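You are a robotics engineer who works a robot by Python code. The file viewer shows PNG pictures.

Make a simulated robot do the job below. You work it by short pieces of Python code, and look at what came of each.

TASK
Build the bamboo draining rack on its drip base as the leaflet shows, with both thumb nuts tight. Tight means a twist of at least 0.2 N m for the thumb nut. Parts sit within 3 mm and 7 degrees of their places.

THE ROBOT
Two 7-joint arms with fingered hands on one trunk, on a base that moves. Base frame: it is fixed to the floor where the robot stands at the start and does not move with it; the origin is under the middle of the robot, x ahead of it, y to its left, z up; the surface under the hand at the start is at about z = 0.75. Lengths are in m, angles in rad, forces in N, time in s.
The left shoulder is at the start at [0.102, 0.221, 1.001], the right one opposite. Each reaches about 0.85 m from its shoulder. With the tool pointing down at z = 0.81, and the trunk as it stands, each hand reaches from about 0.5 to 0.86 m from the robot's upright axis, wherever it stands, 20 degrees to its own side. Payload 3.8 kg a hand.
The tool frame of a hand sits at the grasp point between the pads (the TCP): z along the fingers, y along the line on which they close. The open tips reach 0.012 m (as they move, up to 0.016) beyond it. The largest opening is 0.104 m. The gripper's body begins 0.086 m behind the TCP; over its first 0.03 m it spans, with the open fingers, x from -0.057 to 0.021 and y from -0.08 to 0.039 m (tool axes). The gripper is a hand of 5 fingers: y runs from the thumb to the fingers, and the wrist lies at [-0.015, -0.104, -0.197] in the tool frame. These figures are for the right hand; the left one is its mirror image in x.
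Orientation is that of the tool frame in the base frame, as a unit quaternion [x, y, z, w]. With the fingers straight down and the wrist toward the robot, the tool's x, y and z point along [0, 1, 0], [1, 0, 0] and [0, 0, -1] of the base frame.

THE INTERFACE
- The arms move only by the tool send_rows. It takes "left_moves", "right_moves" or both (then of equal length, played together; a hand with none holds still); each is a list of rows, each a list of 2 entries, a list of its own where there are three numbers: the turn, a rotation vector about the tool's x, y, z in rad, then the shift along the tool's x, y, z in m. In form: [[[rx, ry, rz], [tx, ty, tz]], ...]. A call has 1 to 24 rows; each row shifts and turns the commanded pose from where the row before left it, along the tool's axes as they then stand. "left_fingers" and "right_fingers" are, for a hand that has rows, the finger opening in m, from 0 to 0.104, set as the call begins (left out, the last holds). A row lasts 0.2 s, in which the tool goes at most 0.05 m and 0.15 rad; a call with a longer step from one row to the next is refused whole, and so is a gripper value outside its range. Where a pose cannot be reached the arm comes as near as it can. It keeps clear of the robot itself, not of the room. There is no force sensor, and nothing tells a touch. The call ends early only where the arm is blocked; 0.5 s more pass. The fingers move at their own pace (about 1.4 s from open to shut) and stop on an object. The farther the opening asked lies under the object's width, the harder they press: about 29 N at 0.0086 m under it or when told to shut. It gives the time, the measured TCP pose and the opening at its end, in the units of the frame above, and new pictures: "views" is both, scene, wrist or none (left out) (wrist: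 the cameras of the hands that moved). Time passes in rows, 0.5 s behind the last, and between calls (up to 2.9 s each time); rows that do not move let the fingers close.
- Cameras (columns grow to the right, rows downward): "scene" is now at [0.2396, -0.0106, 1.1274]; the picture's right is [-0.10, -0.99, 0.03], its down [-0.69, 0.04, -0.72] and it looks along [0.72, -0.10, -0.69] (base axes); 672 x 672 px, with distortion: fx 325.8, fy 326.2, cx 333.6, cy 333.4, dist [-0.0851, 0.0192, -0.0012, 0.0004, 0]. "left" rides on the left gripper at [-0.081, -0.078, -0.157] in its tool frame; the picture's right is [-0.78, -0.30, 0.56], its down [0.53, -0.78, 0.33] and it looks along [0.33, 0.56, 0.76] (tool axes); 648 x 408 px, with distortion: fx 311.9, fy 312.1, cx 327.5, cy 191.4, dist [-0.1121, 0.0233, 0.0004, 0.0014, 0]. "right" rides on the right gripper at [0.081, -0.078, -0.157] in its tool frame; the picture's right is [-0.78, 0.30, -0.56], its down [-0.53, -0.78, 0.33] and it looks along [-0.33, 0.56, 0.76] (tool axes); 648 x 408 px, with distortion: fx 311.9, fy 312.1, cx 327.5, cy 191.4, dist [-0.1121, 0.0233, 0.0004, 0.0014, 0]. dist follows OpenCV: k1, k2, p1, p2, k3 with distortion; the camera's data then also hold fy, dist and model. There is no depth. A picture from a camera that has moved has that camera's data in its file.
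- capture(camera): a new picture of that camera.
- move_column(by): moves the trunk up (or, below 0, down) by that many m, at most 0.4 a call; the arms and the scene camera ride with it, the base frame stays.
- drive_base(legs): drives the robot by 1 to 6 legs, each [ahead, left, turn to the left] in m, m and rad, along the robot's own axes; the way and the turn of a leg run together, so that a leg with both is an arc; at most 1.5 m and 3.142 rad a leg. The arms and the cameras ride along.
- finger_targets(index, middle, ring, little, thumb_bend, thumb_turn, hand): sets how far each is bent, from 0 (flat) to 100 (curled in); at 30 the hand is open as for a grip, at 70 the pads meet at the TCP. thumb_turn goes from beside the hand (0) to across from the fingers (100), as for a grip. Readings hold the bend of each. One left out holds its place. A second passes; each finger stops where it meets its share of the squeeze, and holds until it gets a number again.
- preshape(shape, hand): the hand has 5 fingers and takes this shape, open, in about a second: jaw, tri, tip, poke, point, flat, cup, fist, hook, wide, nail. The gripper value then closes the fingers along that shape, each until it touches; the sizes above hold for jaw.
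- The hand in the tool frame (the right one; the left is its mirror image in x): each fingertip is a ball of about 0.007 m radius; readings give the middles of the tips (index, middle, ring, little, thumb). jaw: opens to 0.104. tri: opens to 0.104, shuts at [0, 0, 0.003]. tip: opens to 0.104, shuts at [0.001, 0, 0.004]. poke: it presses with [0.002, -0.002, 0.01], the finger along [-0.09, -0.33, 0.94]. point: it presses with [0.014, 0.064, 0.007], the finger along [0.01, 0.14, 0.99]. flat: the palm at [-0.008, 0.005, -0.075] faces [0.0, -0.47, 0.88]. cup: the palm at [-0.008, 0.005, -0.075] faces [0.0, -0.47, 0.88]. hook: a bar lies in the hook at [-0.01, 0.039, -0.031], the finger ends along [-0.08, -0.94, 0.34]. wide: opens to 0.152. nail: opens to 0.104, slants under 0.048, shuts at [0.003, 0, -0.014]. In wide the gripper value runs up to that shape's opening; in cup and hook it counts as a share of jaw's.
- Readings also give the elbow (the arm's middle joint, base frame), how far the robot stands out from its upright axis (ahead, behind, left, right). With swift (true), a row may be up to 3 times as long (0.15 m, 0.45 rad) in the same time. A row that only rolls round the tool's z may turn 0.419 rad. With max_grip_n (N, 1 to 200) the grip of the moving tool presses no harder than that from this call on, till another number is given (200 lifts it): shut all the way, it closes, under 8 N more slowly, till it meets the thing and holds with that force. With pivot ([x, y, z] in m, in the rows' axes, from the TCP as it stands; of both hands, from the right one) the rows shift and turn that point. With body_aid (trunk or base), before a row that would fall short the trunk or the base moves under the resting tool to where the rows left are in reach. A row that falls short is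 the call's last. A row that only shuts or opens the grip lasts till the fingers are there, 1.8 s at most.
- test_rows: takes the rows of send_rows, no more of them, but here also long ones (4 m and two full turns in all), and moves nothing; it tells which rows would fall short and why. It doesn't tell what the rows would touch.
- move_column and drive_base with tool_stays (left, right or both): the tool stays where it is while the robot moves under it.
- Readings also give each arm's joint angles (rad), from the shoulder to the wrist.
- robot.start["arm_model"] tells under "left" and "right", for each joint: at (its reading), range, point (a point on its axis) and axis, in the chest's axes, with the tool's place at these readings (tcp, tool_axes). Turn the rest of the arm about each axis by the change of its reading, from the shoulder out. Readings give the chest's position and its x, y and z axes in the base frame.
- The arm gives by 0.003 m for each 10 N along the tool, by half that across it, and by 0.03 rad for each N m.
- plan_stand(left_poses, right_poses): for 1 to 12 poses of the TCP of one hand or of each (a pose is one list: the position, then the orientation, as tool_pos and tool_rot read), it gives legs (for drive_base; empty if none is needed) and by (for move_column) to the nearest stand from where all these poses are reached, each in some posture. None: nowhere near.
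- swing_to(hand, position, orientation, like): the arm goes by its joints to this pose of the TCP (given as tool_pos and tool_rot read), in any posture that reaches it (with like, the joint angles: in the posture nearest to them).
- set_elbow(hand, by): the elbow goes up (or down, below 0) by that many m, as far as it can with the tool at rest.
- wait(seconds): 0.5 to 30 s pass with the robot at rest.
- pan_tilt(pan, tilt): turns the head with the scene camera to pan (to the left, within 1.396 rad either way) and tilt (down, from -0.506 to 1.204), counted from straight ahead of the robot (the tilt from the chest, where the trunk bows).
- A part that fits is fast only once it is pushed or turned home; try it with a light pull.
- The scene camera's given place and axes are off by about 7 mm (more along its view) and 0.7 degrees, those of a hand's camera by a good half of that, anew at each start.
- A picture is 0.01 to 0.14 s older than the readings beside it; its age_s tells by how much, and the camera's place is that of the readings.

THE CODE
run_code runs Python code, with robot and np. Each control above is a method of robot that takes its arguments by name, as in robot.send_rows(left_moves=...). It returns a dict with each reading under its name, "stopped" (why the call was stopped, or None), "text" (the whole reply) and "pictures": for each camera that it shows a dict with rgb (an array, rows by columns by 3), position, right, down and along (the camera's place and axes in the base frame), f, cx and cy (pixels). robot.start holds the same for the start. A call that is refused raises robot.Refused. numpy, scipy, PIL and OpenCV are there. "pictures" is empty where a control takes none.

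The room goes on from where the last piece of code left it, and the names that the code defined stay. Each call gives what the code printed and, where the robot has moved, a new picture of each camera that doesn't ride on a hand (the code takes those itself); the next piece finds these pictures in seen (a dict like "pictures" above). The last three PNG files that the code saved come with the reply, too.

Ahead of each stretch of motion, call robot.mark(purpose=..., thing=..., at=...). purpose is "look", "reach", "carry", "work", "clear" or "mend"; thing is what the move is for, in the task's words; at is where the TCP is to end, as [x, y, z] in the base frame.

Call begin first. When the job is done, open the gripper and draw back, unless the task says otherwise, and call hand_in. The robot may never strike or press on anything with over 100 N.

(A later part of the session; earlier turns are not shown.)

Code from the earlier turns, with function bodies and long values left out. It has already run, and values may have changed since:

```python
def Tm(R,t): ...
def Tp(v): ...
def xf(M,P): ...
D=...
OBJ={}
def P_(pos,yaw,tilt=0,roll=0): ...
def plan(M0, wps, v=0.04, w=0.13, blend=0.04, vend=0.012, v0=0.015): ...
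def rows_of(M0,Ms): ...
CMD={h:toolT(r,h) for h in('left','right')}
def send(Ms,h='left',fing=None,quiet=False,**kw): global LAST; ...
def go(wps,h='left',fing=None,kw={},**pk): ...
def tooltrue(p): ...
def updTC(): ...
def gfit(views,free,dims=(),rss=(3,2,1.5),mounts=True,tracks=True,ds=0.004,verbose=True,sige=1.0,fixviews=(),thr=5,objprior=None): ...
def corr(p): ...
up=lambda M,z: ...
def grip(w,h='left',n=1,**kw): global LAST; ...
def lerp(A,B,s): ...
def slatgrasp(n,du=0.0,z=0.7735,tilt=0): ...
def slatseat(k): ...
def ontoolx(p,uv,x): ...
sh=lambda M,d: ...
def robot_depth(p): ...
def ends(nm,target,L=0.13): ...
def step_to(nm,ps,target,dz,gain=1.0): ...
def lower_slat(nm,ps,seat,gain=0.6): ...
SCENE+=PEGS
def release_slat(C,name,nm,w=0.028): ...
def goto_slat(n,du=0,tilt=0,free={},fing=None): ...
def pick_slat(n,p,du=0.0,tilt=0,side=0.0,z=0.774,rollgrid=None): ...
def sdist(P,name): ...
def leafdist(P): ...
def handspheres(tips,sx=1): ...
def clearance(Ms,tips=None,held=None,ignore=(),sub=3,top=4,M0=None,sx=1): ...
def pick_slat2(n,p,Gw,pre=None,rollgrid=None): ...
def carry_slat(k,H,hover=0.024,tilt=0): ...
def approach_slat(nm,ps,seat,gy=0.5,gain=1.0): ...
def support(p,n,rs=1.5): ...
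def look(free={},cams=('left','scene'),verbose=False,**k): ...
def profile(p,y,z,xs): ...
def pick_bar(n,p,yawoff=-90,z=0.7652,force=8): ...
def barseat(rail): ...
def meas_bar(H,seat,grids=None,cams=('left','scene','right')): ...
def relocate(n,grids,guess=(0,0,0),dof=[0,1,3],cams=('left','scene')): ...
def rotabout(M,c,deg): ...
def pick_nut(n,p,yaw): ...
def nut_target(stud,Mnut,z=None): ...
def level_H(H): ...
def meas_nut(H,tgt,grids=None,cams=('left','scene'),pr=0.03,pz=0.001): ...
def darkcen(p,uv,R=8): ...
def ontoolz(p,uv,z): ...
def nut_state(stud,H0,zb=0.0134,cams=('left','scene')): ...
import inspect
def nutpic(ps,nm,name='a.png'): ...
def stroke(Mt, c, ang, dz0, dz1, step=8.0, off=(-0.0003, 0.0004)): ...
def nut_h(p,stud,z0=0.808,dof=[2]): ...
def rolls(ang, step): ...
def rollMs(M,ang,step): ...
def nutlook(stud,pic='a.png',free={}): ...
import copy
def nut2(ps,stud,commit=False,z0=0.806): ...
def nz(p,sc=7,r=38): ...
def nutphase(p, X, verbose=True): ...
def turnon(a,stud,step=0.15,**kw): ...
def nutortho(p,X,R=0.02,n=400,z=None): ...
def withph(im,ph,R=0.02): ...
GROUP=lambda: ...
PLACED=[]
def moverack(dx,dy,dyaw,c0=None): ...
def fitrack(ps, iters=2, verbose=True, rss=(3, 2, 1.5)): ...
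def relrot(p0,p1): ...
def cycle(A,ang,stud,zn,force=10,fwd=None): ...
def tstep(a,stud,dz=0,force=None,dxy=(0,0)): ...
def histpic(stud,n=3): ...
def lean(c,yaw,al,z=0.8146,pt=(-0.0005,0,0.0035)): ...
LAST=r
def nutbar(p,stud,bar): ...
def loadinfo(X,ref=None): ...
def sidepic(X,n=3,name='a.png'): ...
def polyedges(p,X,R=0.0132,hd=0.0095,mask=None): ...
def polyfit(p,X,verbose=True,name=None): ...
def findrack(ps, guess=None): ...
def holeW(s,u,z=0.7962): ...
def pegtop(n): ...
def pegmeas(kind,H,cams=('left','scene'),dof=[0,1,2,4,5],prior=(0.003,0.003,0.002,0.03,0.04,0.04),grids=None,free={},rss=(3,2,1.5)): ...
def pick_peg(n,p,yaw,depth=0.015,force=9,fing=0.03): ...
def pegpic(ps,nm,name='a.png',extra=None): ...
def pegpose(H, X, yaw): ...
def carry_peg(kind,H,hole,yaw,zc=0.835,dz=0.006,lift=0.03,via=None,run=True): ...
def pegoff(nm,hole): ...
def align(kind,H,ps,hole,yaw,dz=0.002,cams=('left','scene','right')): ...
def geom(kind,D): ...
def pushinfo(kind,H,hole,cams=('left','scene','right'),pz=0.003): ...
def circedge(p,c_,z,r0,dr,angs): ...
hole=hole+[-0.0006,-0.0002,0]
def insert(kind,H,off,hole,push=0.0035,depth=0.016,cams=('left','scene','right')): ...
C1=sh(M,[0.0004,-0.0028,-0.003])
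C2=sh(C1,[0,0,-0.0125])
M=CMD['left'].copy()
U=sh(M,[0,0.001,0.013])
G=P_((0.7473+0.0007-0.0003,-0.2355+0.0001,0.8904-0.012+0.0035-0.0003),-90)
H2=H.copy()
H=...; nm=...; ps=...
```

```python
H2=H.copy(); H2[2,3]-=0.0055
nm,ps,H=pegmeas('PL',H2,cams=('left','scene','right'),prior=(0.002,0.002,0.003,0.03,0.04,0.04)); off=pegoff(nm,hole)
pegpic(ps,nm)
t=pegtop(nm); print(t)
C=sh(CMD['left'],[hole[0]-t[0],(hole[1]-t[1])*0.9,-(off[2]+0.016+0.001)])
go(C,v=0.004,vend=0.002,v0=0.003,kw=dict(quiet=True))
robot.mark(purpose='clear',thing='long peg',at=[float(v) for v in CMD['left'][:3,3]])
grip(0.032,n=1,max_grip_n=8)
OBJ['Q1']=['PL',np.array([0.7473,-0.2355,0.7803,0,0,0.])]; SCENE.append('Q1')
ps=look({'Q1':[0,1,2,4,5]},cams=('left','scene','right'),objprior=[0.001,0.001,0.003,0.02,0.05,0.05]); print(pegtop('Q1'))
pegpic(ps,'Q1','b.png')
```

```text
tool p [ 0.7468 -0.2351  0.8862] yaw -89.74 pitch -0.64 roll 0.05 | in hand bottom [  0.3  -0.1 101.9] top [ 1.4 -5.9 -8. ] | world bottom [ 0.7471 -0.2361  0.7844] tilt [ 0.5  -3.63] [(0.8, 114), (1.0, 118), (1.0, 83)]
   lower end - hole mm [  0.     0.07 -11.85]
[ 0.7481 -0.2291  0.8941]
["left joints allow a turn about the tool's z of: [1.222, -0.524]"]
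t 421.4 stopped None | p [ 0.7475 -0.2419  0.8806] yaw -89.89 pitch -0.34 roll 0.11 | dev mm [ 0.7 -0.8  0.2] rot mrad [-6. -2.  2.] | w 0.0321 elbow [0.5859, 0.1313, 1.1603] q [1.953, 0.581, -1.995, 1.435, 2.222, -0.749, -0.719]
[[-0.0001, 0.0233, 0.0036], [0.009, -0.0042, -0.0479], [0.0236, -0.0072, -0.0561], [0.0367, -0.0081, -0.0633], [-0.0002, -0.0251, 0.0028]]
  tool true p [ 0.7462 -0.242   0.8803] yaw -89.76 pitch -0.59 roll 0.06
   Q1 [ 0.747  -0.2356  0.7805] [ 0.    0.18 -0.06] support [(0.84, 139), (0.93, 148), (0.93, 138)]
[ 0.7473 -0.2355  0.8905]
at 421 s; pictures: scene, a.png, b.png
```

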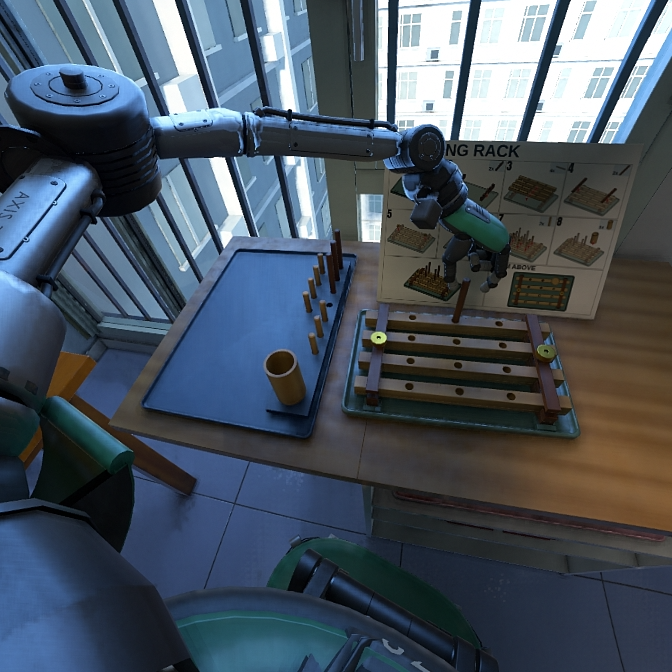

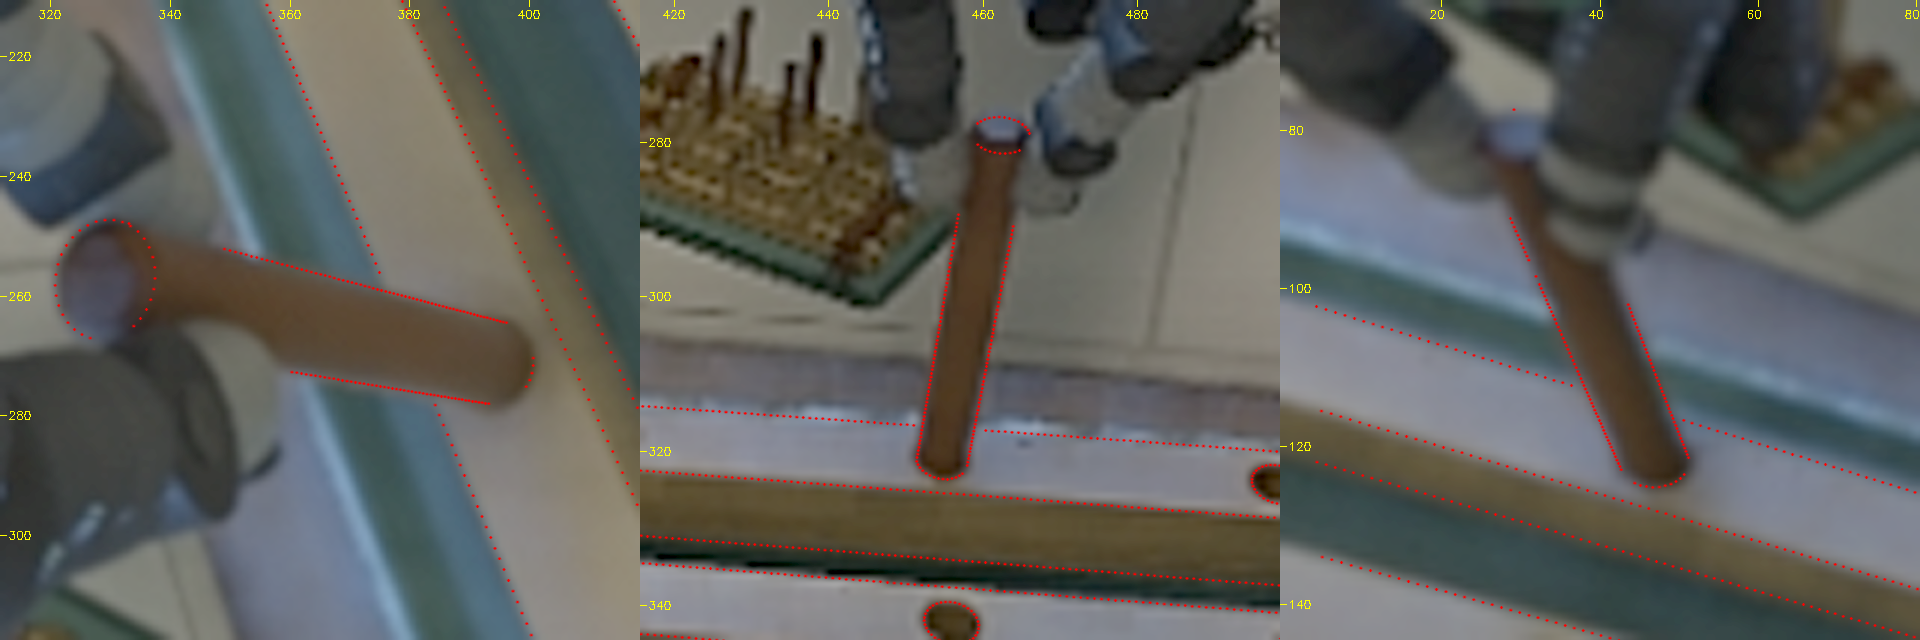

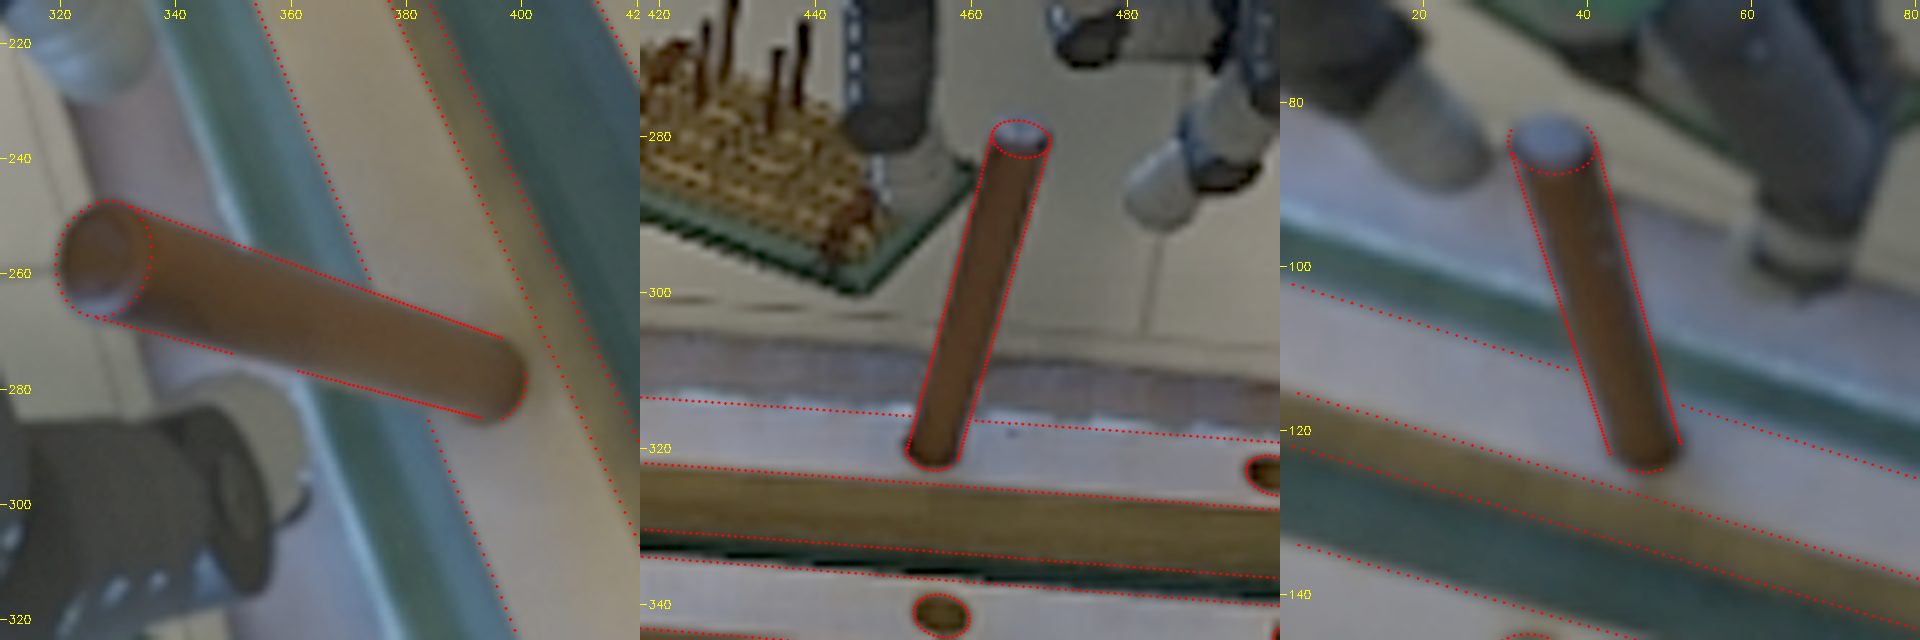

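```python
def goto_peg(n,yaw,zc=None,rise=0.03,via=None,fing=0.032,run=True,hover=0.02):
    M=CMD['left'].copy(); t=pegtop(n); Hov=P_((t[0],t[1],t[2]+hover),yaw)
    zc=max(M[2,3]+rise+0.008,Hov[2,3]+0.02) if zc is None else zc
    b=lerp(M,Hov,0.15); b[2,3]=zc; c_=lerp(M,Hov,0.85); c_[2,3]=zc
    Ms=plan(M,[up(M,rise),b]+(via or [])+[c_,up(Hov,0.008),Hov],v=0.045,w=0.14,blend=0.018,vend=0.007,v0=0.01)
    o=clearance(Ms,M0=M,top=4)
    if o[0][0]<3: raise RuntimeError('clearance')
    if not run: return Ms
    robot.mark(purpose='reach',thing='long peg' if OBJ[n][0]=='PL' else 'short peg',at=[float(t[0]),float(t[1]),float(t[2]-0.011)])
    send(Ms,fing=fing,quiet=True)
    ps=look({n:[0,1,4,5]},objprior=[0.001,0.001,0.001,0.02,0.02,0.02])
    if support(ps[0],n)[0]<0.65: raise RuntimeError('peg not seen')
    return ps
def pick_peg(n,p,yaw,depth=0.015,force=8):
    t=pegtop(n); kind=OBJ[n][0]; Gw=P_((t[0],t[1],t[2]-depth+0.0035),yaw); Gw=Gw@Tm(np.eye(3),[0.0006,0.0008,0]); G=sh(corr(p)(Gw),[0,0,0.0])
    go(G,v=0.016,vend=0.004,v0=0.007,kw=dict(quiet=True)); grip(0.0,max_grip_n=force); SCENE.remove(n); D['nobot']=1
    return pegmeas(kind,np.linalg.inv(Gw)@Tp(OBJ[n][1]),prior=(0.001,0.001,0.001,0.03,0.02,0.02))
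HB=np.array([-0.0005,-0.0002,0])
ps=goto_peg('q2',-90)
nm,ps,H=pick_peg('q2',ps[0],-90)
pegpic(ps,nm)
tgt=('S2',0.0); hole=holeW(*tgt)+HB; print(hole)
Ms=carry_peg('PL',H,hole,-90,run=False)
```

```text
clearance mm [(6.4, 'Q1', 'th', 0.06), (17.5, 'q2', 'f0', 1.0), (37.0, 'q3', 'f0', 1.0), (61.4, 'p5', 'th', 1.0)]
["left joints allow a turn about the tool's z of: [0.873, -4.014]"]
  tool true p [0.8332 0.006  0.8864] yaw -90.02 pitch -0.34 roll -0.08
   q2 [0.8315 0.0062 0.7552] [ 0.   -0.08 -0.03] support [(0.88, 154), (0.84, 154)]
["left joints allow a turn about the tool's z of: [0.873, -0.873]"]
t 426.8 stopped None | p [0.8315 0.0059 0.8531] yaw -89.89 pitch 0.23 roll 0.00 | dev mm [1.1 0.2 0.5] rot mrad [-2.   1.3  1.6] | w 0.0054 elbow [0.549, 0.2302, 1.1281] q [1.831, 0.962, -1.932, 1.176, 2.374, -1.087, -1.323]
[[-0.0011, 0.009, 0.0035], [0.0095, -0.0028, -0.0514], [0.0251, -0.0067, -0.0599], [0.0364, -0.0076, -0.0663], [-0.0001, -0.0131, 0.003]]
  tool p [0.8307 0.0061 0.8543] yaw -90.07 pitch 0.20 roll -0.16 | in hand bottom [ 0.3 -0.6 98.5] top [  0.3  -2.5 -11.5] | world bottom [0.8307 0.0071 0.7558] tilt [ 0.14 -0.8 ] [(0.82, 121), (0.97, 116)]
[ 0.699  -0.2357  0.7962]
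  clearance mm [(14.1, 'S2', 'held', 1.0), (33.8, 'Q1', 'held', 0.73), (34.9, 'S1', 'held', 1.0), (36.4, 'S3', 'held', 1.0), (39.7, 'BL', 'held', 0.33)]
at 427 s; pictures: scene, a.png
```

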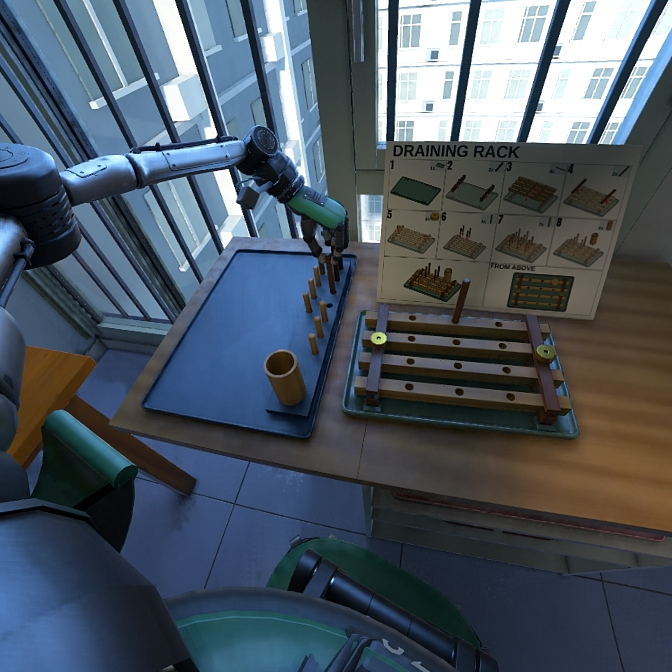

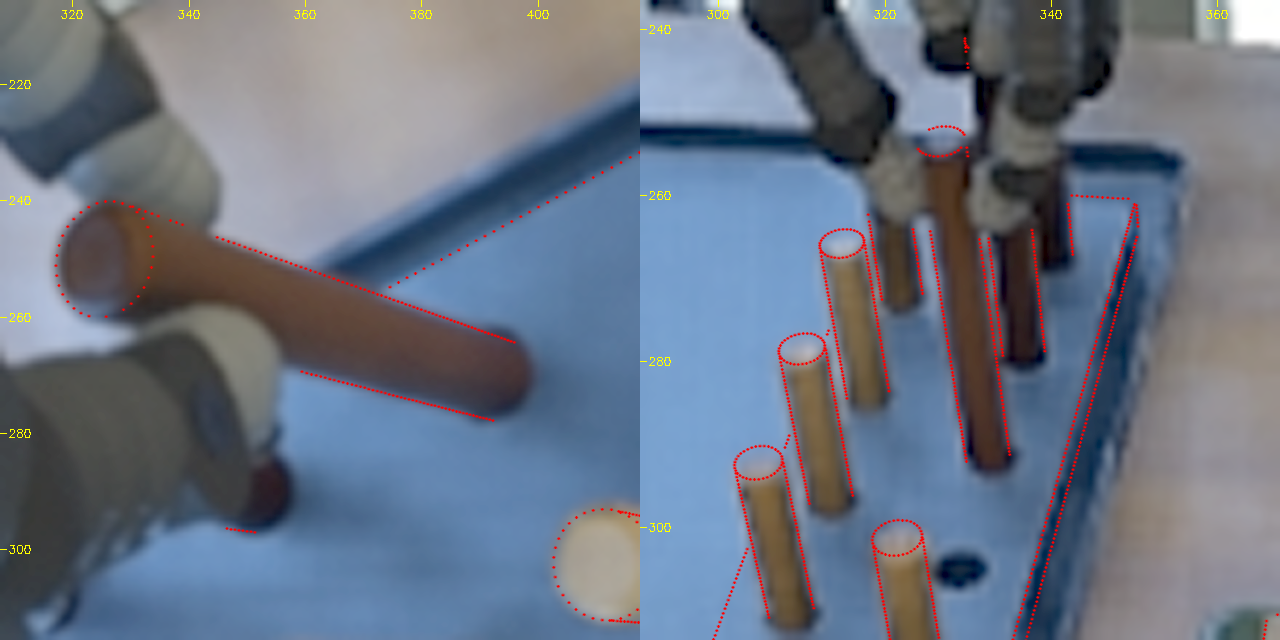

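```python
def place_peg(kind,H,tgt,yaw,name,cams=('left','scene','right'),ps=None,nm=None,carry=True,**ck):
    D['nobot']=1
    if carry:
        hole=holeW(*tgt)+HB
        Ms=carry_peg(kind,H,hole,yaw,dz=0.005,run=False,**ck)
        robot.mark(purpose='carry',thing='long peg' if kind=='PL' else 'short peg',at=[float(hole[0]),float(hole[1]),float(hole[2]-0.016+H[2,3])]); send(Ms,quiet=True)
    nm,ps,H=pegmeas(kind,H,cams=cams,prior=(0.004,0.004,0.0008,0.03,0.05,0.05),grids={0:np.arange(-0.003,0.0031,0.0015),1:np.arange(-0.0045,0.0046,0.0015)})
    sv=copy.deepcopy(OBJ[tgt[0]]); gfit(ps,{nm:[0,1,4,5],tgt[0]:[0,1,3]},mounts=False,tracks=False,ds=0.0015,thr=3,verbose=False,rss=(2,1.5),objprior=[0.002,0.002,0.001,0.01,0.03,0.03])
    print('   slat refit',np.round((OBJ[tgt[0]][1]-sv[1])[[0,1,3]]*[1000,1000,57.3],2),support(ps[0],tgt[0])); hole=holeW(*tgt)+HB*0.5; off=pegoff(nm,hole)
    STATE.update(nm=nm,ps=ps,H=H,hole=hole)
    if support(ps[0],nm)[0]<0.6 or support(ps[0],tgt[0])[0]<0.55 or np.hypot(*off[:2])>0.008 or off[2]<0.001: raise RuntimeError('check')
    for it in range(2):
        if np.hypot(*off[:2])<0.0016: break
        C=sh(CMD['left'],[-off[0],-off[1],min(0,0.0022-off[2])]); go(C,v=0.003,vend=0.002,v0=0.002,kw=dict(quiet=True))
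        nm,ps,H=pegmeas(kind,H,cams=cams,prior=(0.003,0.003,0.0005,0.03,0.04,0.04)); off=pegoff(nm,hole)
    C1=sh(CMD['left'],[-off[0],-off[1],-min(max(off[2]-0.0015,0),0.002)]); C2=sh(CMD['left'],[-off[0],-off[1],-(off[2]+0.0045)])
    send([C1]+plan(C1,[C2],v=0.0025,vend=0.002,v0=0.0015),quiet=True); z0=H[2,3]
    nm,ps,H=pegmeas(kind,H,cams=cams,prior=(0.003,0.003,0.003,0.03,0.04,0.04)); off=pegoff(nm,hole); STATE.update(nm=nm,ps=ps,H=H)
    if off[2]>-0.0024 or np.hypot(*off[:2])>0.0015 or support(ps[0],nm)[0]<0.6: raise RuntimeError('not in')
    return finish_peg(kind,nm,ps,H,hole,name,cams,z0)
def finish_peg(kind,nm,ps,H,hole,name,cams,z0=None):
    Mt=tooltrue(ps[0]); z0=H[2,3] if z0 is None else z0; W=Tp(OBJ[nm][1]); g=W[:3,3]+W[:3,2]*(H[2,3]-0.003); dxy=np.clip(hole[:2]-g[:2],-0.004,0.004)*0.8
    C3=sh(CMD['left'],[dxy[0],dxy[1],(0.7804+0.5*(z0+H[2,3])-0.0003)-Mt[2,3]])
    go(C3,v=0.005,vend=0.002,v0=0.003,kw=dict(quiet=True))
    robot.mark(purpose='clear',thing='long peg' if kind=='PL' else 'short peg',at=[float(v) for v in CMD['left'][:3,3]])
    grip(0.032,n=1)
    OBJ[name]=[kind,np.array([hole[0],hole[1],0.7804,0,0,0.])]; SCENE.append(name); PLACED.append(name)
    ps=look({name:[0,1,2,4,5]},cams=cams,objprior=[0.001,0.001,0.003,0.02,0.05,0.05]); print('   top',np.round(pegtop(name),4)); pegpic(ps,name); return ps
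STATE={}
H[2,3]=tooltrue(ps[0])[2,3]-0.7548
ps=place_peg('PL',H,('S2',0.0),-90,'Q2')
```

```text
clearance mm [(13.1, 'S2', 'held', 1.0), (33.8, 'Q1', 'held', 0.73), (34.5, 'S1', 'held', 1.0), (36.0, 'S3', 'held', 1.0), (39.7, 'BL', 'held', 0.33)]
["left joints allow a turn about the tool's z of: [2.443, -0.349]"]
  tool p [ 0.6975 -0.2378  0.8993] yaw -89.79 pitch 0.55 roll -0.15 | in hand bottom [ 0.  -4.  99.1] top [  1.4  -3.1 -10.9] | world bottom [ 0.6973 -0.2329  0.8003] tilt [0.87 1.01] [(0.64, 121), (0.94, 124), (0.66, 79)]
   slat refit [ 0.28 -0.22 -0.1 ] (0.96, 400)
   lower end - hole mm [-2.34  3.05  4.09]
["left joints allow a turn about the tool's z of: [2.269, -0.349]"]
  tool p [ 0.7007 -0.2414  0.8977] yaw -89.79 pitch 0.64 roll -0.18 | in hand bottom [ 0.2 -4.5 99.2] top [  2.2  -1.3 -10.7] | world bottom [ 0.7005 -0.2358  0.7985] tilt [1.27 2.28] [(0.67, 120), (0.96, 119), (0.68, 79)]
   lower end - hole mm [0.94 0.04 2.34]
["left joints allow a turn about the tool's z of: [2.269, -0.349]"]
  tool p [ 0.7003 -0.2419  0.8907] yaw -89.82 pitch 0.62 roll -0.23 | in hand bottom [-0.6 -4.7 99.5] top [  2.9  -1.1 -10.4] | world bottom [ 0.6992 -0.2361  0.7913] tilt [2.09 2.52] [(0.71, 120), (0.93, 122), (0.76, 82)]
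   lower end - hole mm [-0.16 -0.47 -4.85]
["left joints allow a turn about the tool's z of: [2.443, -0.349]"]
t 434.5 stopped None | p [ 0.6986 -0.2379  0.8799] yaw -89.77 pitch 0.80 roll -0.11 | dev mm [ 1.3 -0.2  0.6] rot mrad [-3.3  1.6  4. ] | w 0.0325 elbow [0.5805, 0.15, 1.1737] q [2.018, 0.641, -2.044, 1.658, 2.094, -0.675, -0.529]
[[-0.0004, 0.0229, 0.0035], [0.008, -0.0041, -0.0495], [0.0254, -0.0067, -0.0558], [0.0358, -0.0082, -0.0626], [0.0002, -0.0245, 0.0025]]
  tool true p [ 0.6967 -0.239   0.8802] yaw -89.77 pitch 0.64 roll -0.22
   Q2 [ 0.6993 -0.2359  0.7809] [0.   0.42 0.1 ] support [(0.58, 148), (0.9, 148), (0.72, 105)]
   top [ 0.7001 -0.2361  0.8909]
at 435 s; pictures: scene, a.png
```

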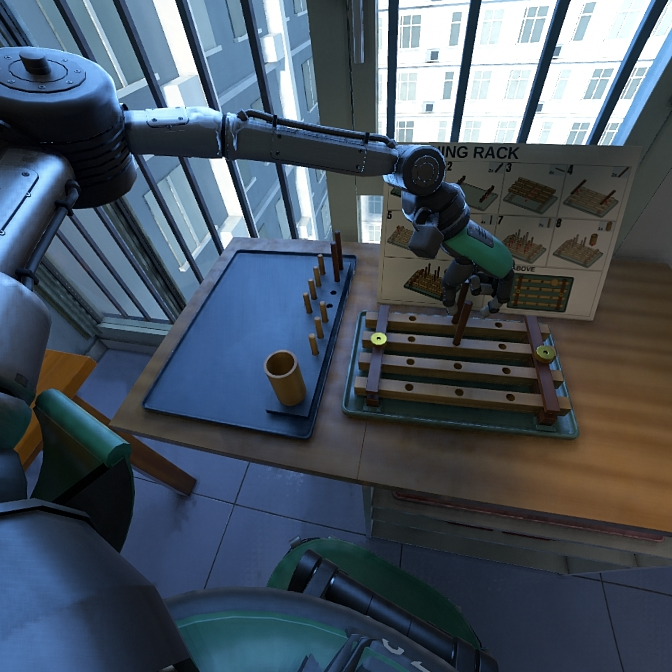

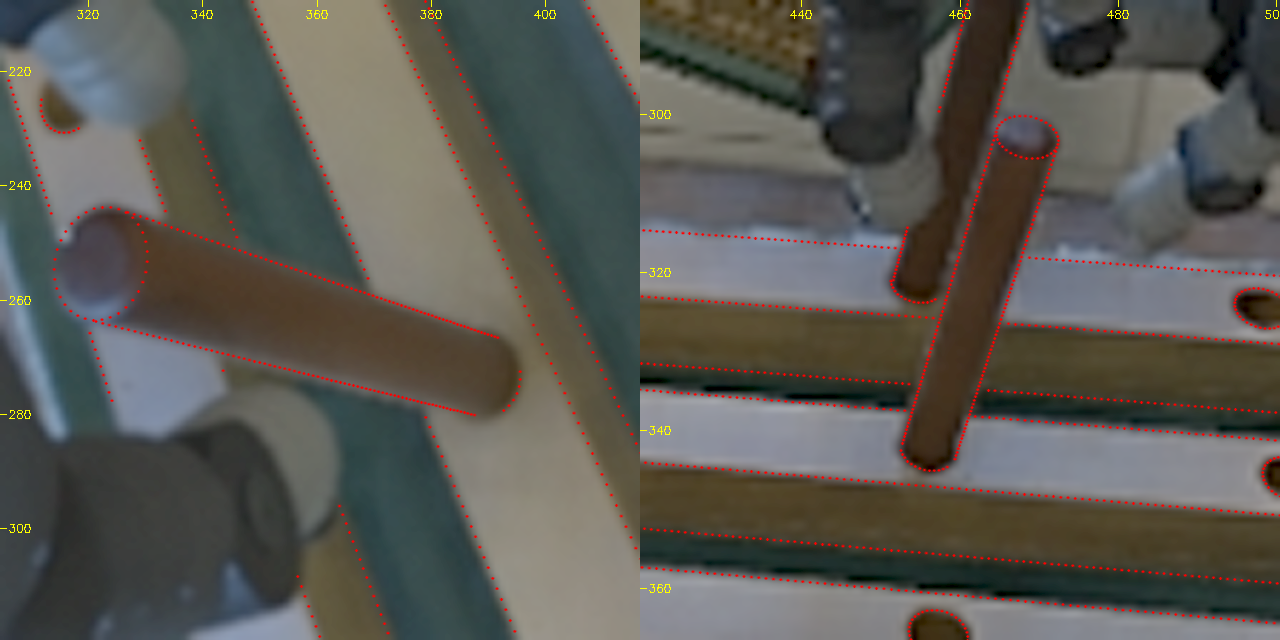

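```python
src=inspect.getsource(place_peg).replace('<0.6 ','<0.48 ').replace('<0.6:','<0.48:'); exec(src)
def nominalH(kind,zb,yb=-0.0042,xb=-0.0003):
    L=D[kind]; top=np.array([0.0003,-0.0017,zb-L]); b=np.array([xb,yb,zb]); z=(top-b)/np.linalg.norm(top-b); x=np.cross([0,1.,0],z); x/=np.linalg.norm(x); return Tm(np.c_[x,np.cross(z,x),z],b)
t_=robot.test_rows(left_moves=rows_of(CMD['left'],[up(CMD['left'],0.04),P_((0.872,0.006,0.92),-90),P_((0.872,0.006,0.853),-90),P_((0.912,0.005,0.935),-90),P_((0.912,0.005,0.853),-90)])); print(t_['text'].split('\n')[0])
```

```text
left hand would fall short: row 5 (row 5: the arm is stretched; short by 0.061 m and 0.0 rad; the last pose is in reach with the trunk moved by -0.15 m; with body_aid the robot looks for a place from which the rows are in reach)
at 435 s; pictures: scene
```

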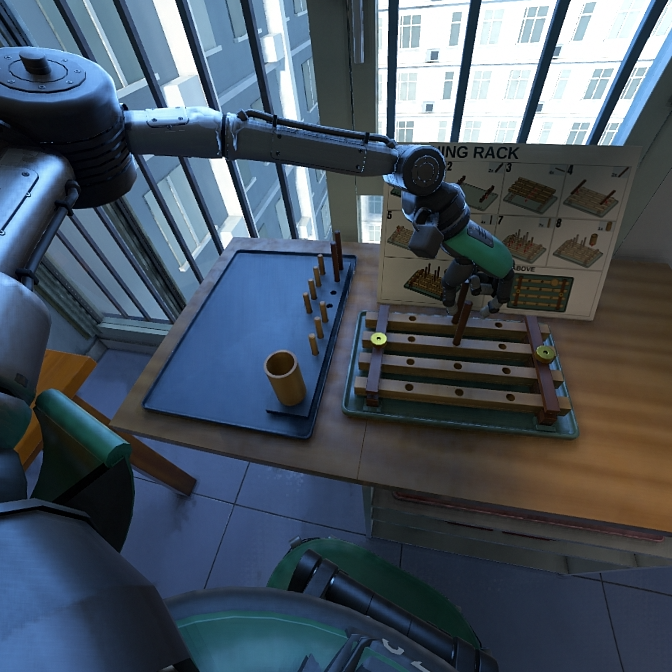

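```python
def do_peg(n,yaw_pick,tgt,yaw_place,name,gk={},ck={},depth=0.015,cams=('left','scene','right')):
    kind=OBJ[n][0]
    ps=goto_peg(n,yaw_pick,**gk)
    nm,ps,H=pick_peg(n,ps[0],yaw_pick,depth=depth)
    w=LAST['left_fingertips']; gap=w[0][1]-w[4][1]
    if not(0.017<gap<0.0245) or abs(H[0,3])>0.004 or support(ps[0],nm)[0]<0.5: STATE.update(nm=nm,ps=ps,H=H); pegpic(ps,nm); raise RuntimeError('grip')
    zb=tooltrue(ps[0])[2,3]-0.7548
    H=nominalH(kind,zb,yb=-0.0042 if kind=='PL' else -0.0028)
    return place_peg(kind,H,tgt,yaw_place,name,cams=cams,**ck)
ps=do_peg('q3',-70,('S3',0.075),-90,'Q3')
```

```text
clearance mm [(9.0, 'Q2', 'f0', 0.12), (17.3, 'q3', 'f0', 1.0), (23.3, 'Q1', 'f0', 0.24), (30.4, 'q4', 'f0', 1.0)]
["left joints allow a turn about the tool's z of: [0.698, -3.142]"]
  tool true p [0.872  0.0056 0.8856] yaw -70.10 pitch -0.05 roll -0.13
   q3 [0.8723 0.0055 0.7552] [ 0.   -0.34 -0.17] support [(0.87, 154), (0.98, 152)]
["left joints allow a turn about the tool's z of: [0.524, -0.524]"]
t 440.1 stopped None | p [0.8724 0.0069 0.8538] yaw -70.08 pitch 0.21 roll 0.15 | dev mm [0.  1.5 0.4] rot mrad [ 2.8  0.6 -3. ] | w 0.0077 elbow [0.5501, 0.2272, 1.129] q [1.833, 0.939, -1.95, 1.141, 2.306, -0.897, -1.014]
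[[-0.0006, 0.0121, 0.0035], [0.0081, -0.0024, -0.0517], [0.0252, -0.0064, -0.0599], [0.0355, -0.0067, -0.0656], [0.0, -0.0101, 0.0034]]
  tool p [0.8725 0.0064 0.8546] yaw -70.23 pitch 0.05 roll -0.03 | in hand bottom [-0.8  0.  99.5] top [ -2.3   1.2 -10.5] | world bottom [0.8716 0.0062 0.7551] tilt [-0.48  0.85] [(0.88, 128), (0.95, 120)]
  clearance mm [(13.0, 'S3', 'held', 1.0), (38.8, 'BL', 'held', 1.0), (39.1, 'S2', 'held', 1.0), (42.5, 'p6', 'held', 0.0), (43.7, 'Q1', 'f0', 1.0)]
["left joints allow a turn about the tool's z of: [2.269, -0.524]"]
  tool p [ 0.745  -0.1627  0.9004] yaw -89.89 pitch -1.70 roll 0.04 | in hand bottom [-2.  -3.4 99.3] top [ -2.    1.4 -10.6] | world bottom [ 0.743  -0.1622  0.801 ] tilt [-0.04  0.82] [(0.89, 126), (0.91, 125), (0, 0)]
   slat refit [ 0.37 -0.07 -0.09] (0.91, 453)
   lower end - hole mm [-4.06 -1.77  4.84]
["left joints allow a turn about the tool's z of: [2.269, -0.524]"]
  tool p [ 0.7496 -0.1609  0.8975] yaw -89.85 pitch -1.66 roll 0.01 | in hand bottom [-2.2 -3.6 99.2] top [ -2.2   1.3 -10.7] | world bottom [ 0.7474 -0.1601  0.7982] tilt [0.02 0.93] [(0.87, 124), (0.91, 120), (0, 0)]
   lower end - hole mm [0.33 0.24 2.02]
["left joints allow a turn about the tool's z of: [2.269, -0.524]"]
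  tool p [ 0.75   -0.161   0.8916] yaw -89.86 pitch -1.67 roll 0.04 | in hand bottom [-3.  -3.3 98.6] top [ -2.4   1.  -11.3] | world bottom [ 0.747  -0.1606  0.793 ] tilt [0.28 0.6 ] [(0.89, 127), (0.97, 122), (0, 0)]
   lower end - hole mm [ 0.03 -0.27 -3.24]
["left joints allow a turn about the tool's z of: [2.269, -0.524]"]
t 447.4 stopped None | p [ 0.7512 -0.1592  0.8793] yaw -89.89 pitch -1.49 roll 0.23 | dev mm [2.1 0.3 1.3] rot mrad [-3.3  1.5  2. ] | w 0.0315 elbow [0.5645, 0.2005, 1.1522] q [1.937, 0.836, -1.967, 1.571, 2.197, -0.796, -0.833]
[[0.0008, 0.0223, 0.004], [0.0089, -0.0033, -0.0476], [0.0246, -0.0074, -0.0556], [0.0361, -0.0085, -0.0631], [-0.0001, -0.0239, 0.0034]]
  tool true p [ 0.7489 -0.1595  0.8785] yaw -89.85 pitch -1.68 roll 0.11
   Q3 [ 0.7469 -0.1606  0.7812] [ 0.    0.01 -0.25] support [(0.91, 148), (0.93, 148), (0, 0)]
   top [ 0.7469 -0.1601  0.8912]
at 447 s; pictures: scene, a.png
```

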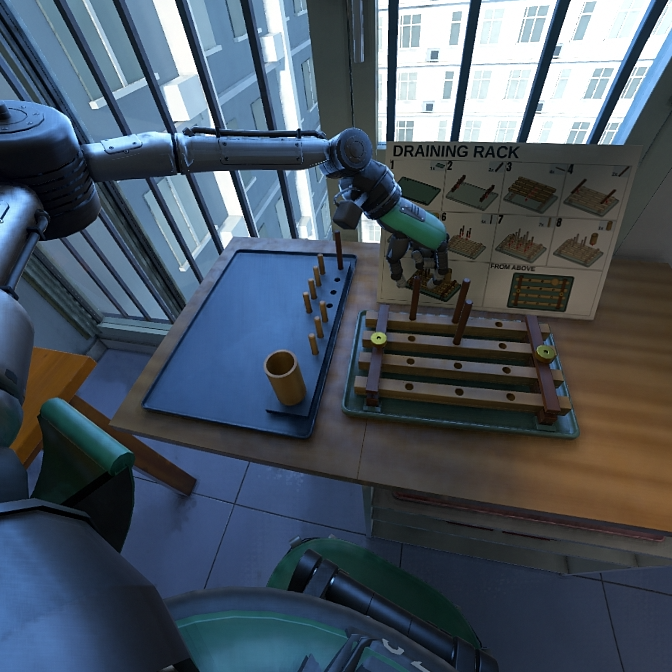

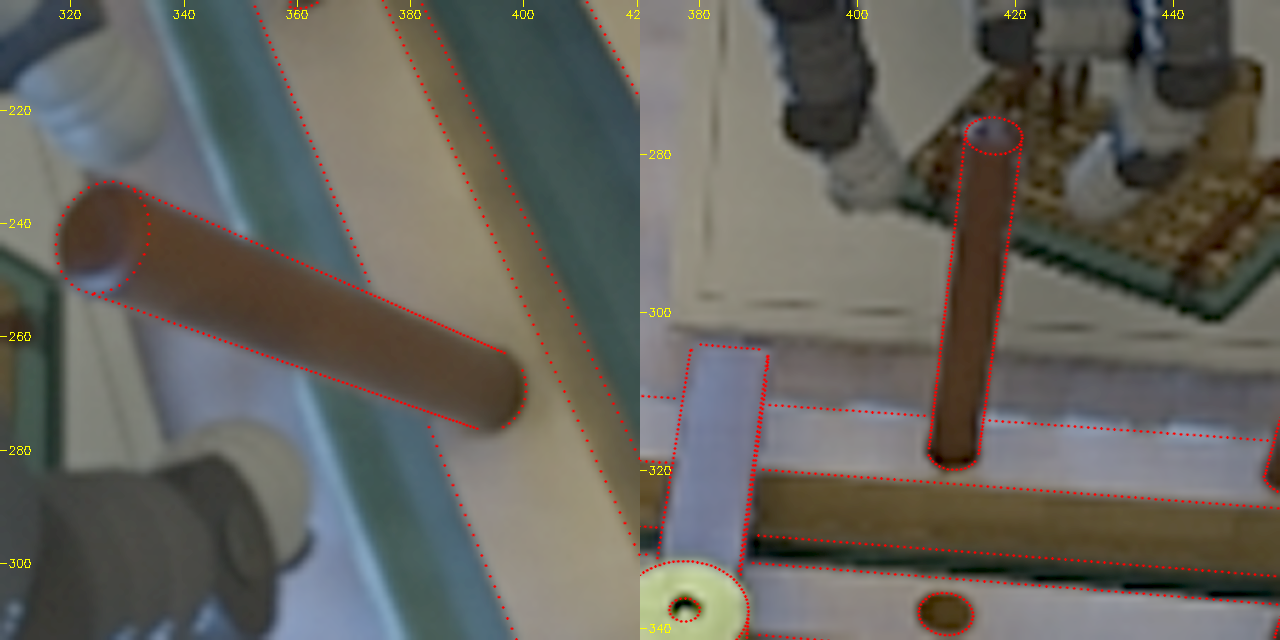

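```python
def carry_peg(kind,H,hole,yaw,zc=0.835,dz=0.006,lift=0.03,via=None,run=True,f=(0.15,0.88)):
    M=CMD['left'].copy(); T_=sh(pegpose(H,hole+[0,0,dz],yaw),[0.0006,0.0005,-0.0005]); zt=zc+H[2,3]
    a=up(M,lift); b=lerp(M,T_,f[0]); b[2,3]=max(zt,a[2,3]+0.004); c_=lerp(M if via is None else via[-1],T_,f[1] if via is None else 0.75); c_[2,3]=zt
    wps=[a,b]+(via or [])+[c_,up(T_,0.012),T_]
    Ms=plan(M,wps,v=0.04,w=0.14,blend=0.018,vend=0.004,v0=0.007)
    nb=D['nobot']; D['nobot']=0; o=clearance(Ms[2:],held=(kind,H),top=5); D['nobot']=nb
    if min(x[0] for x in o if x[1] not in('S0','S1','S2','S3','block'))<7: raise RuntimeError('clearance')
    t_=robot.test_rows(left_moves=rows_of(M,Ms[:24]))['text'].split('\n')[0]
    if not t_.startswith('every'): raise RuntimeError(t_)
    return Ms
t_=robot.test_rows(left_moves=rows_of(CMD['left'],[up(CMD['left'],0.04),P_((0.83,-0.08,0.92),-65),P_((0.912,0.005,0.92),-45),P_((0.912,0.005,0.853),-45),P_((0.912,0.005,0.935),-45)])); print(t_['text'].split('\n')[0])
if t_['text'].startswith('every'):
    ps=do_peg('q4',-45,('S2',0.075),-90,'Q4',ck=dict(via=[P_((0.74,-0.075,0.935),-80)]))
```

```text
every row is in reach
  clearance mm [(7.9, 'Q3', 'f0', 0.13), (16.6, 'q4', 'f0', 1.0), (30.5, 'leaflet', 'f0', 0.63), (31.3, 'Q1', 'f0', 0.0)]
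["left joints allow a turn about the tool's z of: [0.698, -2.269]"]
  tool true p [0.9134 0.0065 0.8867] yaw -44.62 pitch -0.29 roll -0.13
   q4 [0.9122 0.0054 0.7552] [ 0.   -0.54  0.02] support [(0.86, 154), (0.9, 152)]
["left joints allow a turn about the tool's z of: [0.698, -0.349]"]
t 452.7 stopped None | p [0.9127 0.0047 0.8531] yaw -45.23 pitch 0.21 roll 0.09 | dev mm [2.  0.8 0.8] rot mrad [-1.5 -0.5  2.6] | w 0.0078 elbow [0.5567, 0.216, 1.1409] q [1.897, 0.887, -2.073, 1.154, 2.101, -0.665, -0.454]
[[-0.0014, 0.0089, 0.004], [0.0081, -0.0041, -0.052], [0.0254, -0.0078, -0.0605], [0.0362, -0.0076, -0.0664], [-0.0004, -0.0125, 0.0032]]
  tool p [0.9127 0.0048 0.8524] yaw -45.27 pitch 0.12 roll 0.17 | in hand bottom [ 0.6 -1.  98.4] top [ -0.3  -2.6 -11.5] | world bottom [0.9124 0.0063 0.754 ] tilt [-0.92 -0.04] [(0.93, 114), (0.98, 108)]
  clearance mm [(5.6, 'S2', 'held', 1.0), (30.4, 'nL', 'held', 0.63), (31.0, 'BL', 'held', 0.63), (32.4, 'Q3', 'held', 0.73), (32.6, 'S3', 'held', 1.0)]
["left joints allow a turn about the tool's z of: [2.618, -0.349]"]
  tool p [ 0.6972 -0.1624  0.8988] yaw -89.55 pitch -1.70 roll 0.36 | in hand bottom [-0.6 -6.5 97.5] top [ -0.9  -1.5 -12.3] | world bottom [ 0.6973 -0.1588  0.8011] tilt [-0.52  0.89] [(0.73, 129), (0.82, 123), (0, 0)]
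   slat refit [ 0.06 -0.05 -0.  ] (0.99, 424)
   lower end - hole mm [-1.49  2.15  4.91]
["left joints allow a turn about the tool's z of: [2.618, -0.349]"]
  tool p [ 0.6993 -0.1646  0.8964] yaw -89.54 pitch -1.70 roll 0.36 | in hand bottom [-0.7 -7.  97.4] top [ -0.9  -1.7 -12.5] | world bottom [ 0.6992 -0.1605  0.7989] tilt [-0.45  1.05] [(0.56, 130), (0.91, 129), (0, 0)]
   lower end - hole mm [0.45 0.38 2.68]
["left joints allow a turn about the tool's z of: [2.618, -0.349]"]
  tool p [ 0.6993 -0.1652  0.8899] yaw -89.54 pitch -1.71 roll 0.34 | in hand bottom [-1.5 -7.3 97.5] top [ -0.3  -1.7 -12.4] | world bottom [ 0.6984 -0.1608  0.7922] tilt [0.29 1.21] [(0.61, 128), (0.88, 128), (0, 0)]
   lower end - hole mm [-0.32  0.01 -3.99]
["left joints allow a turn about the tool's z of: [2.618, -0.349]"]
t 460.5 stopped None | p [ 0.7006 -0.1646  0.8764] yaw -89.55 pitch -1.49 roll 0.45 | dev mm [ 0.8 -1.2  0.3] rot mrad [-3.3 -2.5  8. ] | w 0.0323 elbow [0.5523, 0.2186, 1.1614] q [2.021, 0.902, -2.049, 1.801, 2.087, -0.695, -0.663]
[[0.0003, 0.0238, 0.0041], [0.0096, -0.0041, -0.0479], [0.0248, -0.0068, -0.056], [0.036, -0.0081, -0.062], [0.0002, -0.024, 0.0025]]
  tool true p [ 0.6984 -0.1645  0.8767] yaw -89.54 pitch -1.69 roll 0.36
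   Q4 [ 0.6984 -0.1611  0.7818] [ 0.   -0.04 -0.18] support [(0.63, 150), (0.94, 148), (0, 0)]
   top [ 0.6983 -0.1608  0.8918]
at 461 s; pictures: scene, a.png
```

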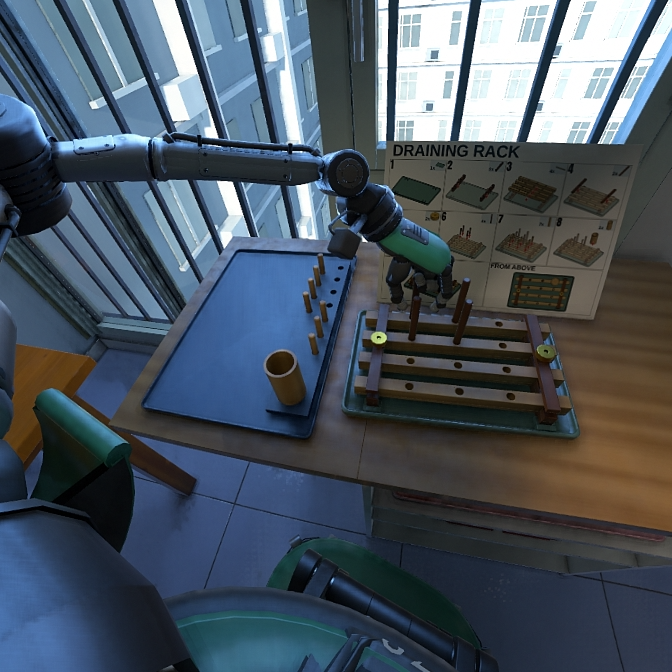

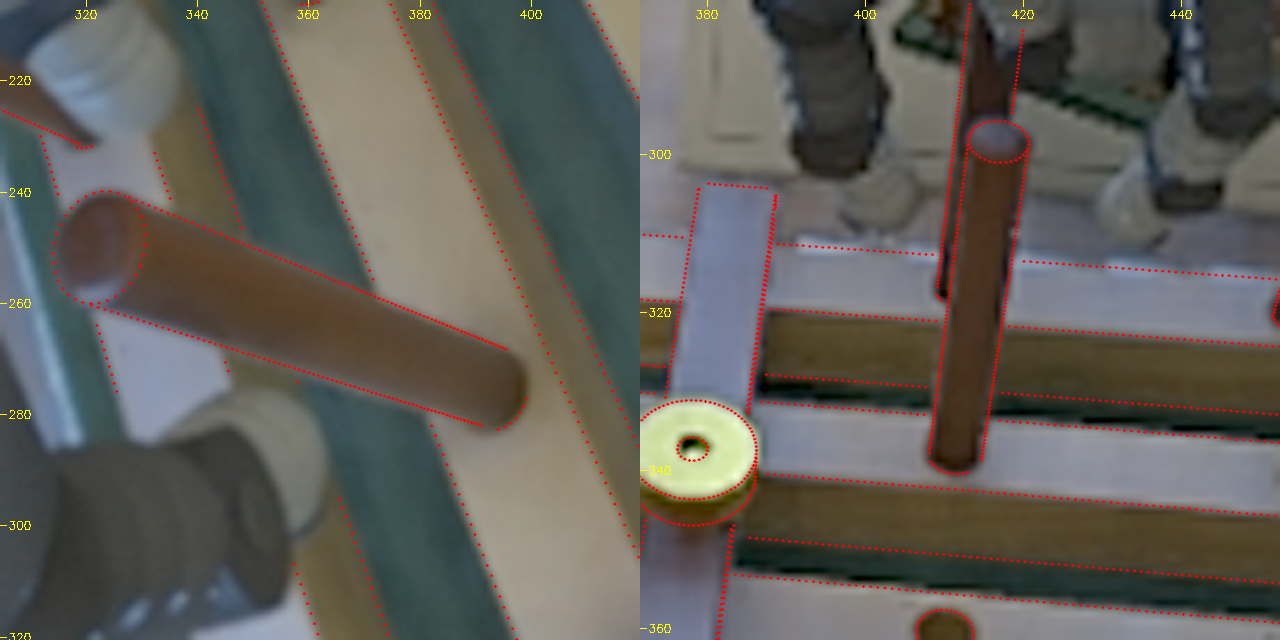

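```python
import io,contextlib
TO=[[0.0,0.0235,0.004],[0.009,-0.004,-0.048],[0.025,-0.007,-0.056],[0.036,-0.008,-0.062],[0.0,-0.024,0.003]]
def qclear(Ms,**k):
    with contextlib.redirect_stdout(io.StringIO()): return clearance(Ms,**k)
for tg in [('S2',-0.075),('S1',-0.075),('S1',0.0),('S1',0.075),('S0',-0.075),('S0',0.0),('S0',0.075)]:
    h_=holeW(*tg); row=[]
    for y in range(90,-226,-15):
        o=qclear([P_((h_[0],h_[1],0.831),y),P_((h_[0],h_[1],0.86),y)],tips=TO,ignore=('S0','S1','S2','S3','RL','RR','base'),sub=2); row.append('%d:%.0f'%(y,o[0][0]))
    print(tg,np.round(h_[:2],3),' '.join(row))
for n in ['p%d'%i for i in range(1,8)]:
    t=pegtop(n); row=[]
    for y in range(30,-181,-30):
        o=qclear([P_((t[0],t[1],0.806),y)]*2,tips=TO,ignore=(n,),sub=1); row.append('%d:%.0f(%s)'%(y,o[0][0],o[0][1]))
    print(n,np.round(t,3),' '.join(row))
```

```text
('S2', -0.075) [ 0.701 -0.311] 90:20 75:17 60:17 45:19 30:16 15:18 0:24 -15:25 -30:29 -45:28 -60:19 -75:10 -90:7 -105:11 -120:18 -135:20 -150:24 -165:30 -180:36 -195:37 -210:32 -225:28
('S1', -0.075) [ 0.653 -0.311] 90:20 75:24 60:25 45:28 30:32 15:36 0:31 -15:29 -30:24 -45:20 -60:18 -75:18 -90:21 -105:24 -120:21 -135:23 -150:31 -165:37 -180:35 -195:29 -210:24 -225:19
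('S1', 0.0) [ 0.652 -0.236] 90:32 75:25 60:18 45:12 30:6 15:1 0:-3 -15:1 -30:4 -45:-0 -60:-8 -75:-6 -90:-2 -105:-1 -120:5 -135:13 -150:2 -165:-10 -180:-16 -195:-10 -210:2 -225:13
('S1', 0.075) [ 0.651 -0.161] 90:20 75:18 60:17 45:11 30:4 15:-0 0:-4 -15:0 -30:3 -45:-2 -60:-9 -75:-6 -90:-3 -105:-2 -120:4 -135:12 -150:1 -165:-11 -180:-17 -195:-10 -210:2 -225:13
('S0', -0.075) [ 0.605 -0.312] 90:23 75:23 60:25 45:28 30:32 15:37 0:42 -15:37 -30:32 -45:28 -60:25 -75:23 -90:23 -105:23 -120:25 -135:28 -150:32 -165:37 -180:42 -195:37 -210:32 -225:28
('S0', 0.0) [ 0.604 -0.237] 90:74 75:67 60:62 45:57 30:52 15:46 0:45 -15:47 -30:49 -45:42 -60:37 -75:38 -90:44 -105:47 -120:50 -135:49 -150:39 -165:31 -180:29 -195:32 -210:39 -225:50
('S0', 0.075) [ 0.603 -0.162] 90:26 75:26 60:28 45:31 30:35 15:40 0:44 -15:40 -30:35 -45:31 -60:28 -75:26 -90:26 -105:26 -120:28 -135:31 -150:35 -165:30 -180:28 -195:31 -210:35 -225:31
p1 [0.672 0.009 0.817] 30:7(p2) 0:-3(p2) -30:6(p2) -60:18(p2) -90:22(p2) -120:22(p2) -150:6(p2) -180:-5(p2)
p2 [0.712 0.008 0.817] 30:6(p1) 0:-5(p1) -30:5(p1) -60:18(p3) -90:22(p3) -120:22(p3) -150:6(p3) -180:-5(p3)
p3 [0.752 0.008 0.817] 30:6(p2) 0:-5(p2) -30:5(p2) -60:21(p2) -90:7(p4) -120:-4(p4) -150:8(p2) -180:-3(p2)
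p4 [0.773 0.045 0.817] 30:8(p5) 0:-3(p5) -30:6(p5) -60:18(p5) -90:9(p3) -120:0(p3) -150:6(p5) -180:-5(p5)
p5 [0.812 0.045 0.817] 30:6(p4) 0:-5(p4) -30:5(p4) -60:18(p6) -90:22(p6) -120:22(p6) -150:6(p6) -180:-5(p6)
p6 [0.852 0.044 0.817] 30:6(p5) 0:-5(p5) -30:5(p5) -60:18(p7) -90:22(p7) -120:22(p7) -150:6(p7) -180:-5(p7)
p7 [0.892 0.044 0.817] 30:6(p6) 0:-5(p6) -30:5(p6) -60:21(p6) -90:29(block) -120:22(p6) -150:7(p6) -180:-3(p6)
at 461 s; pictures: none, as the robot has not moved
```

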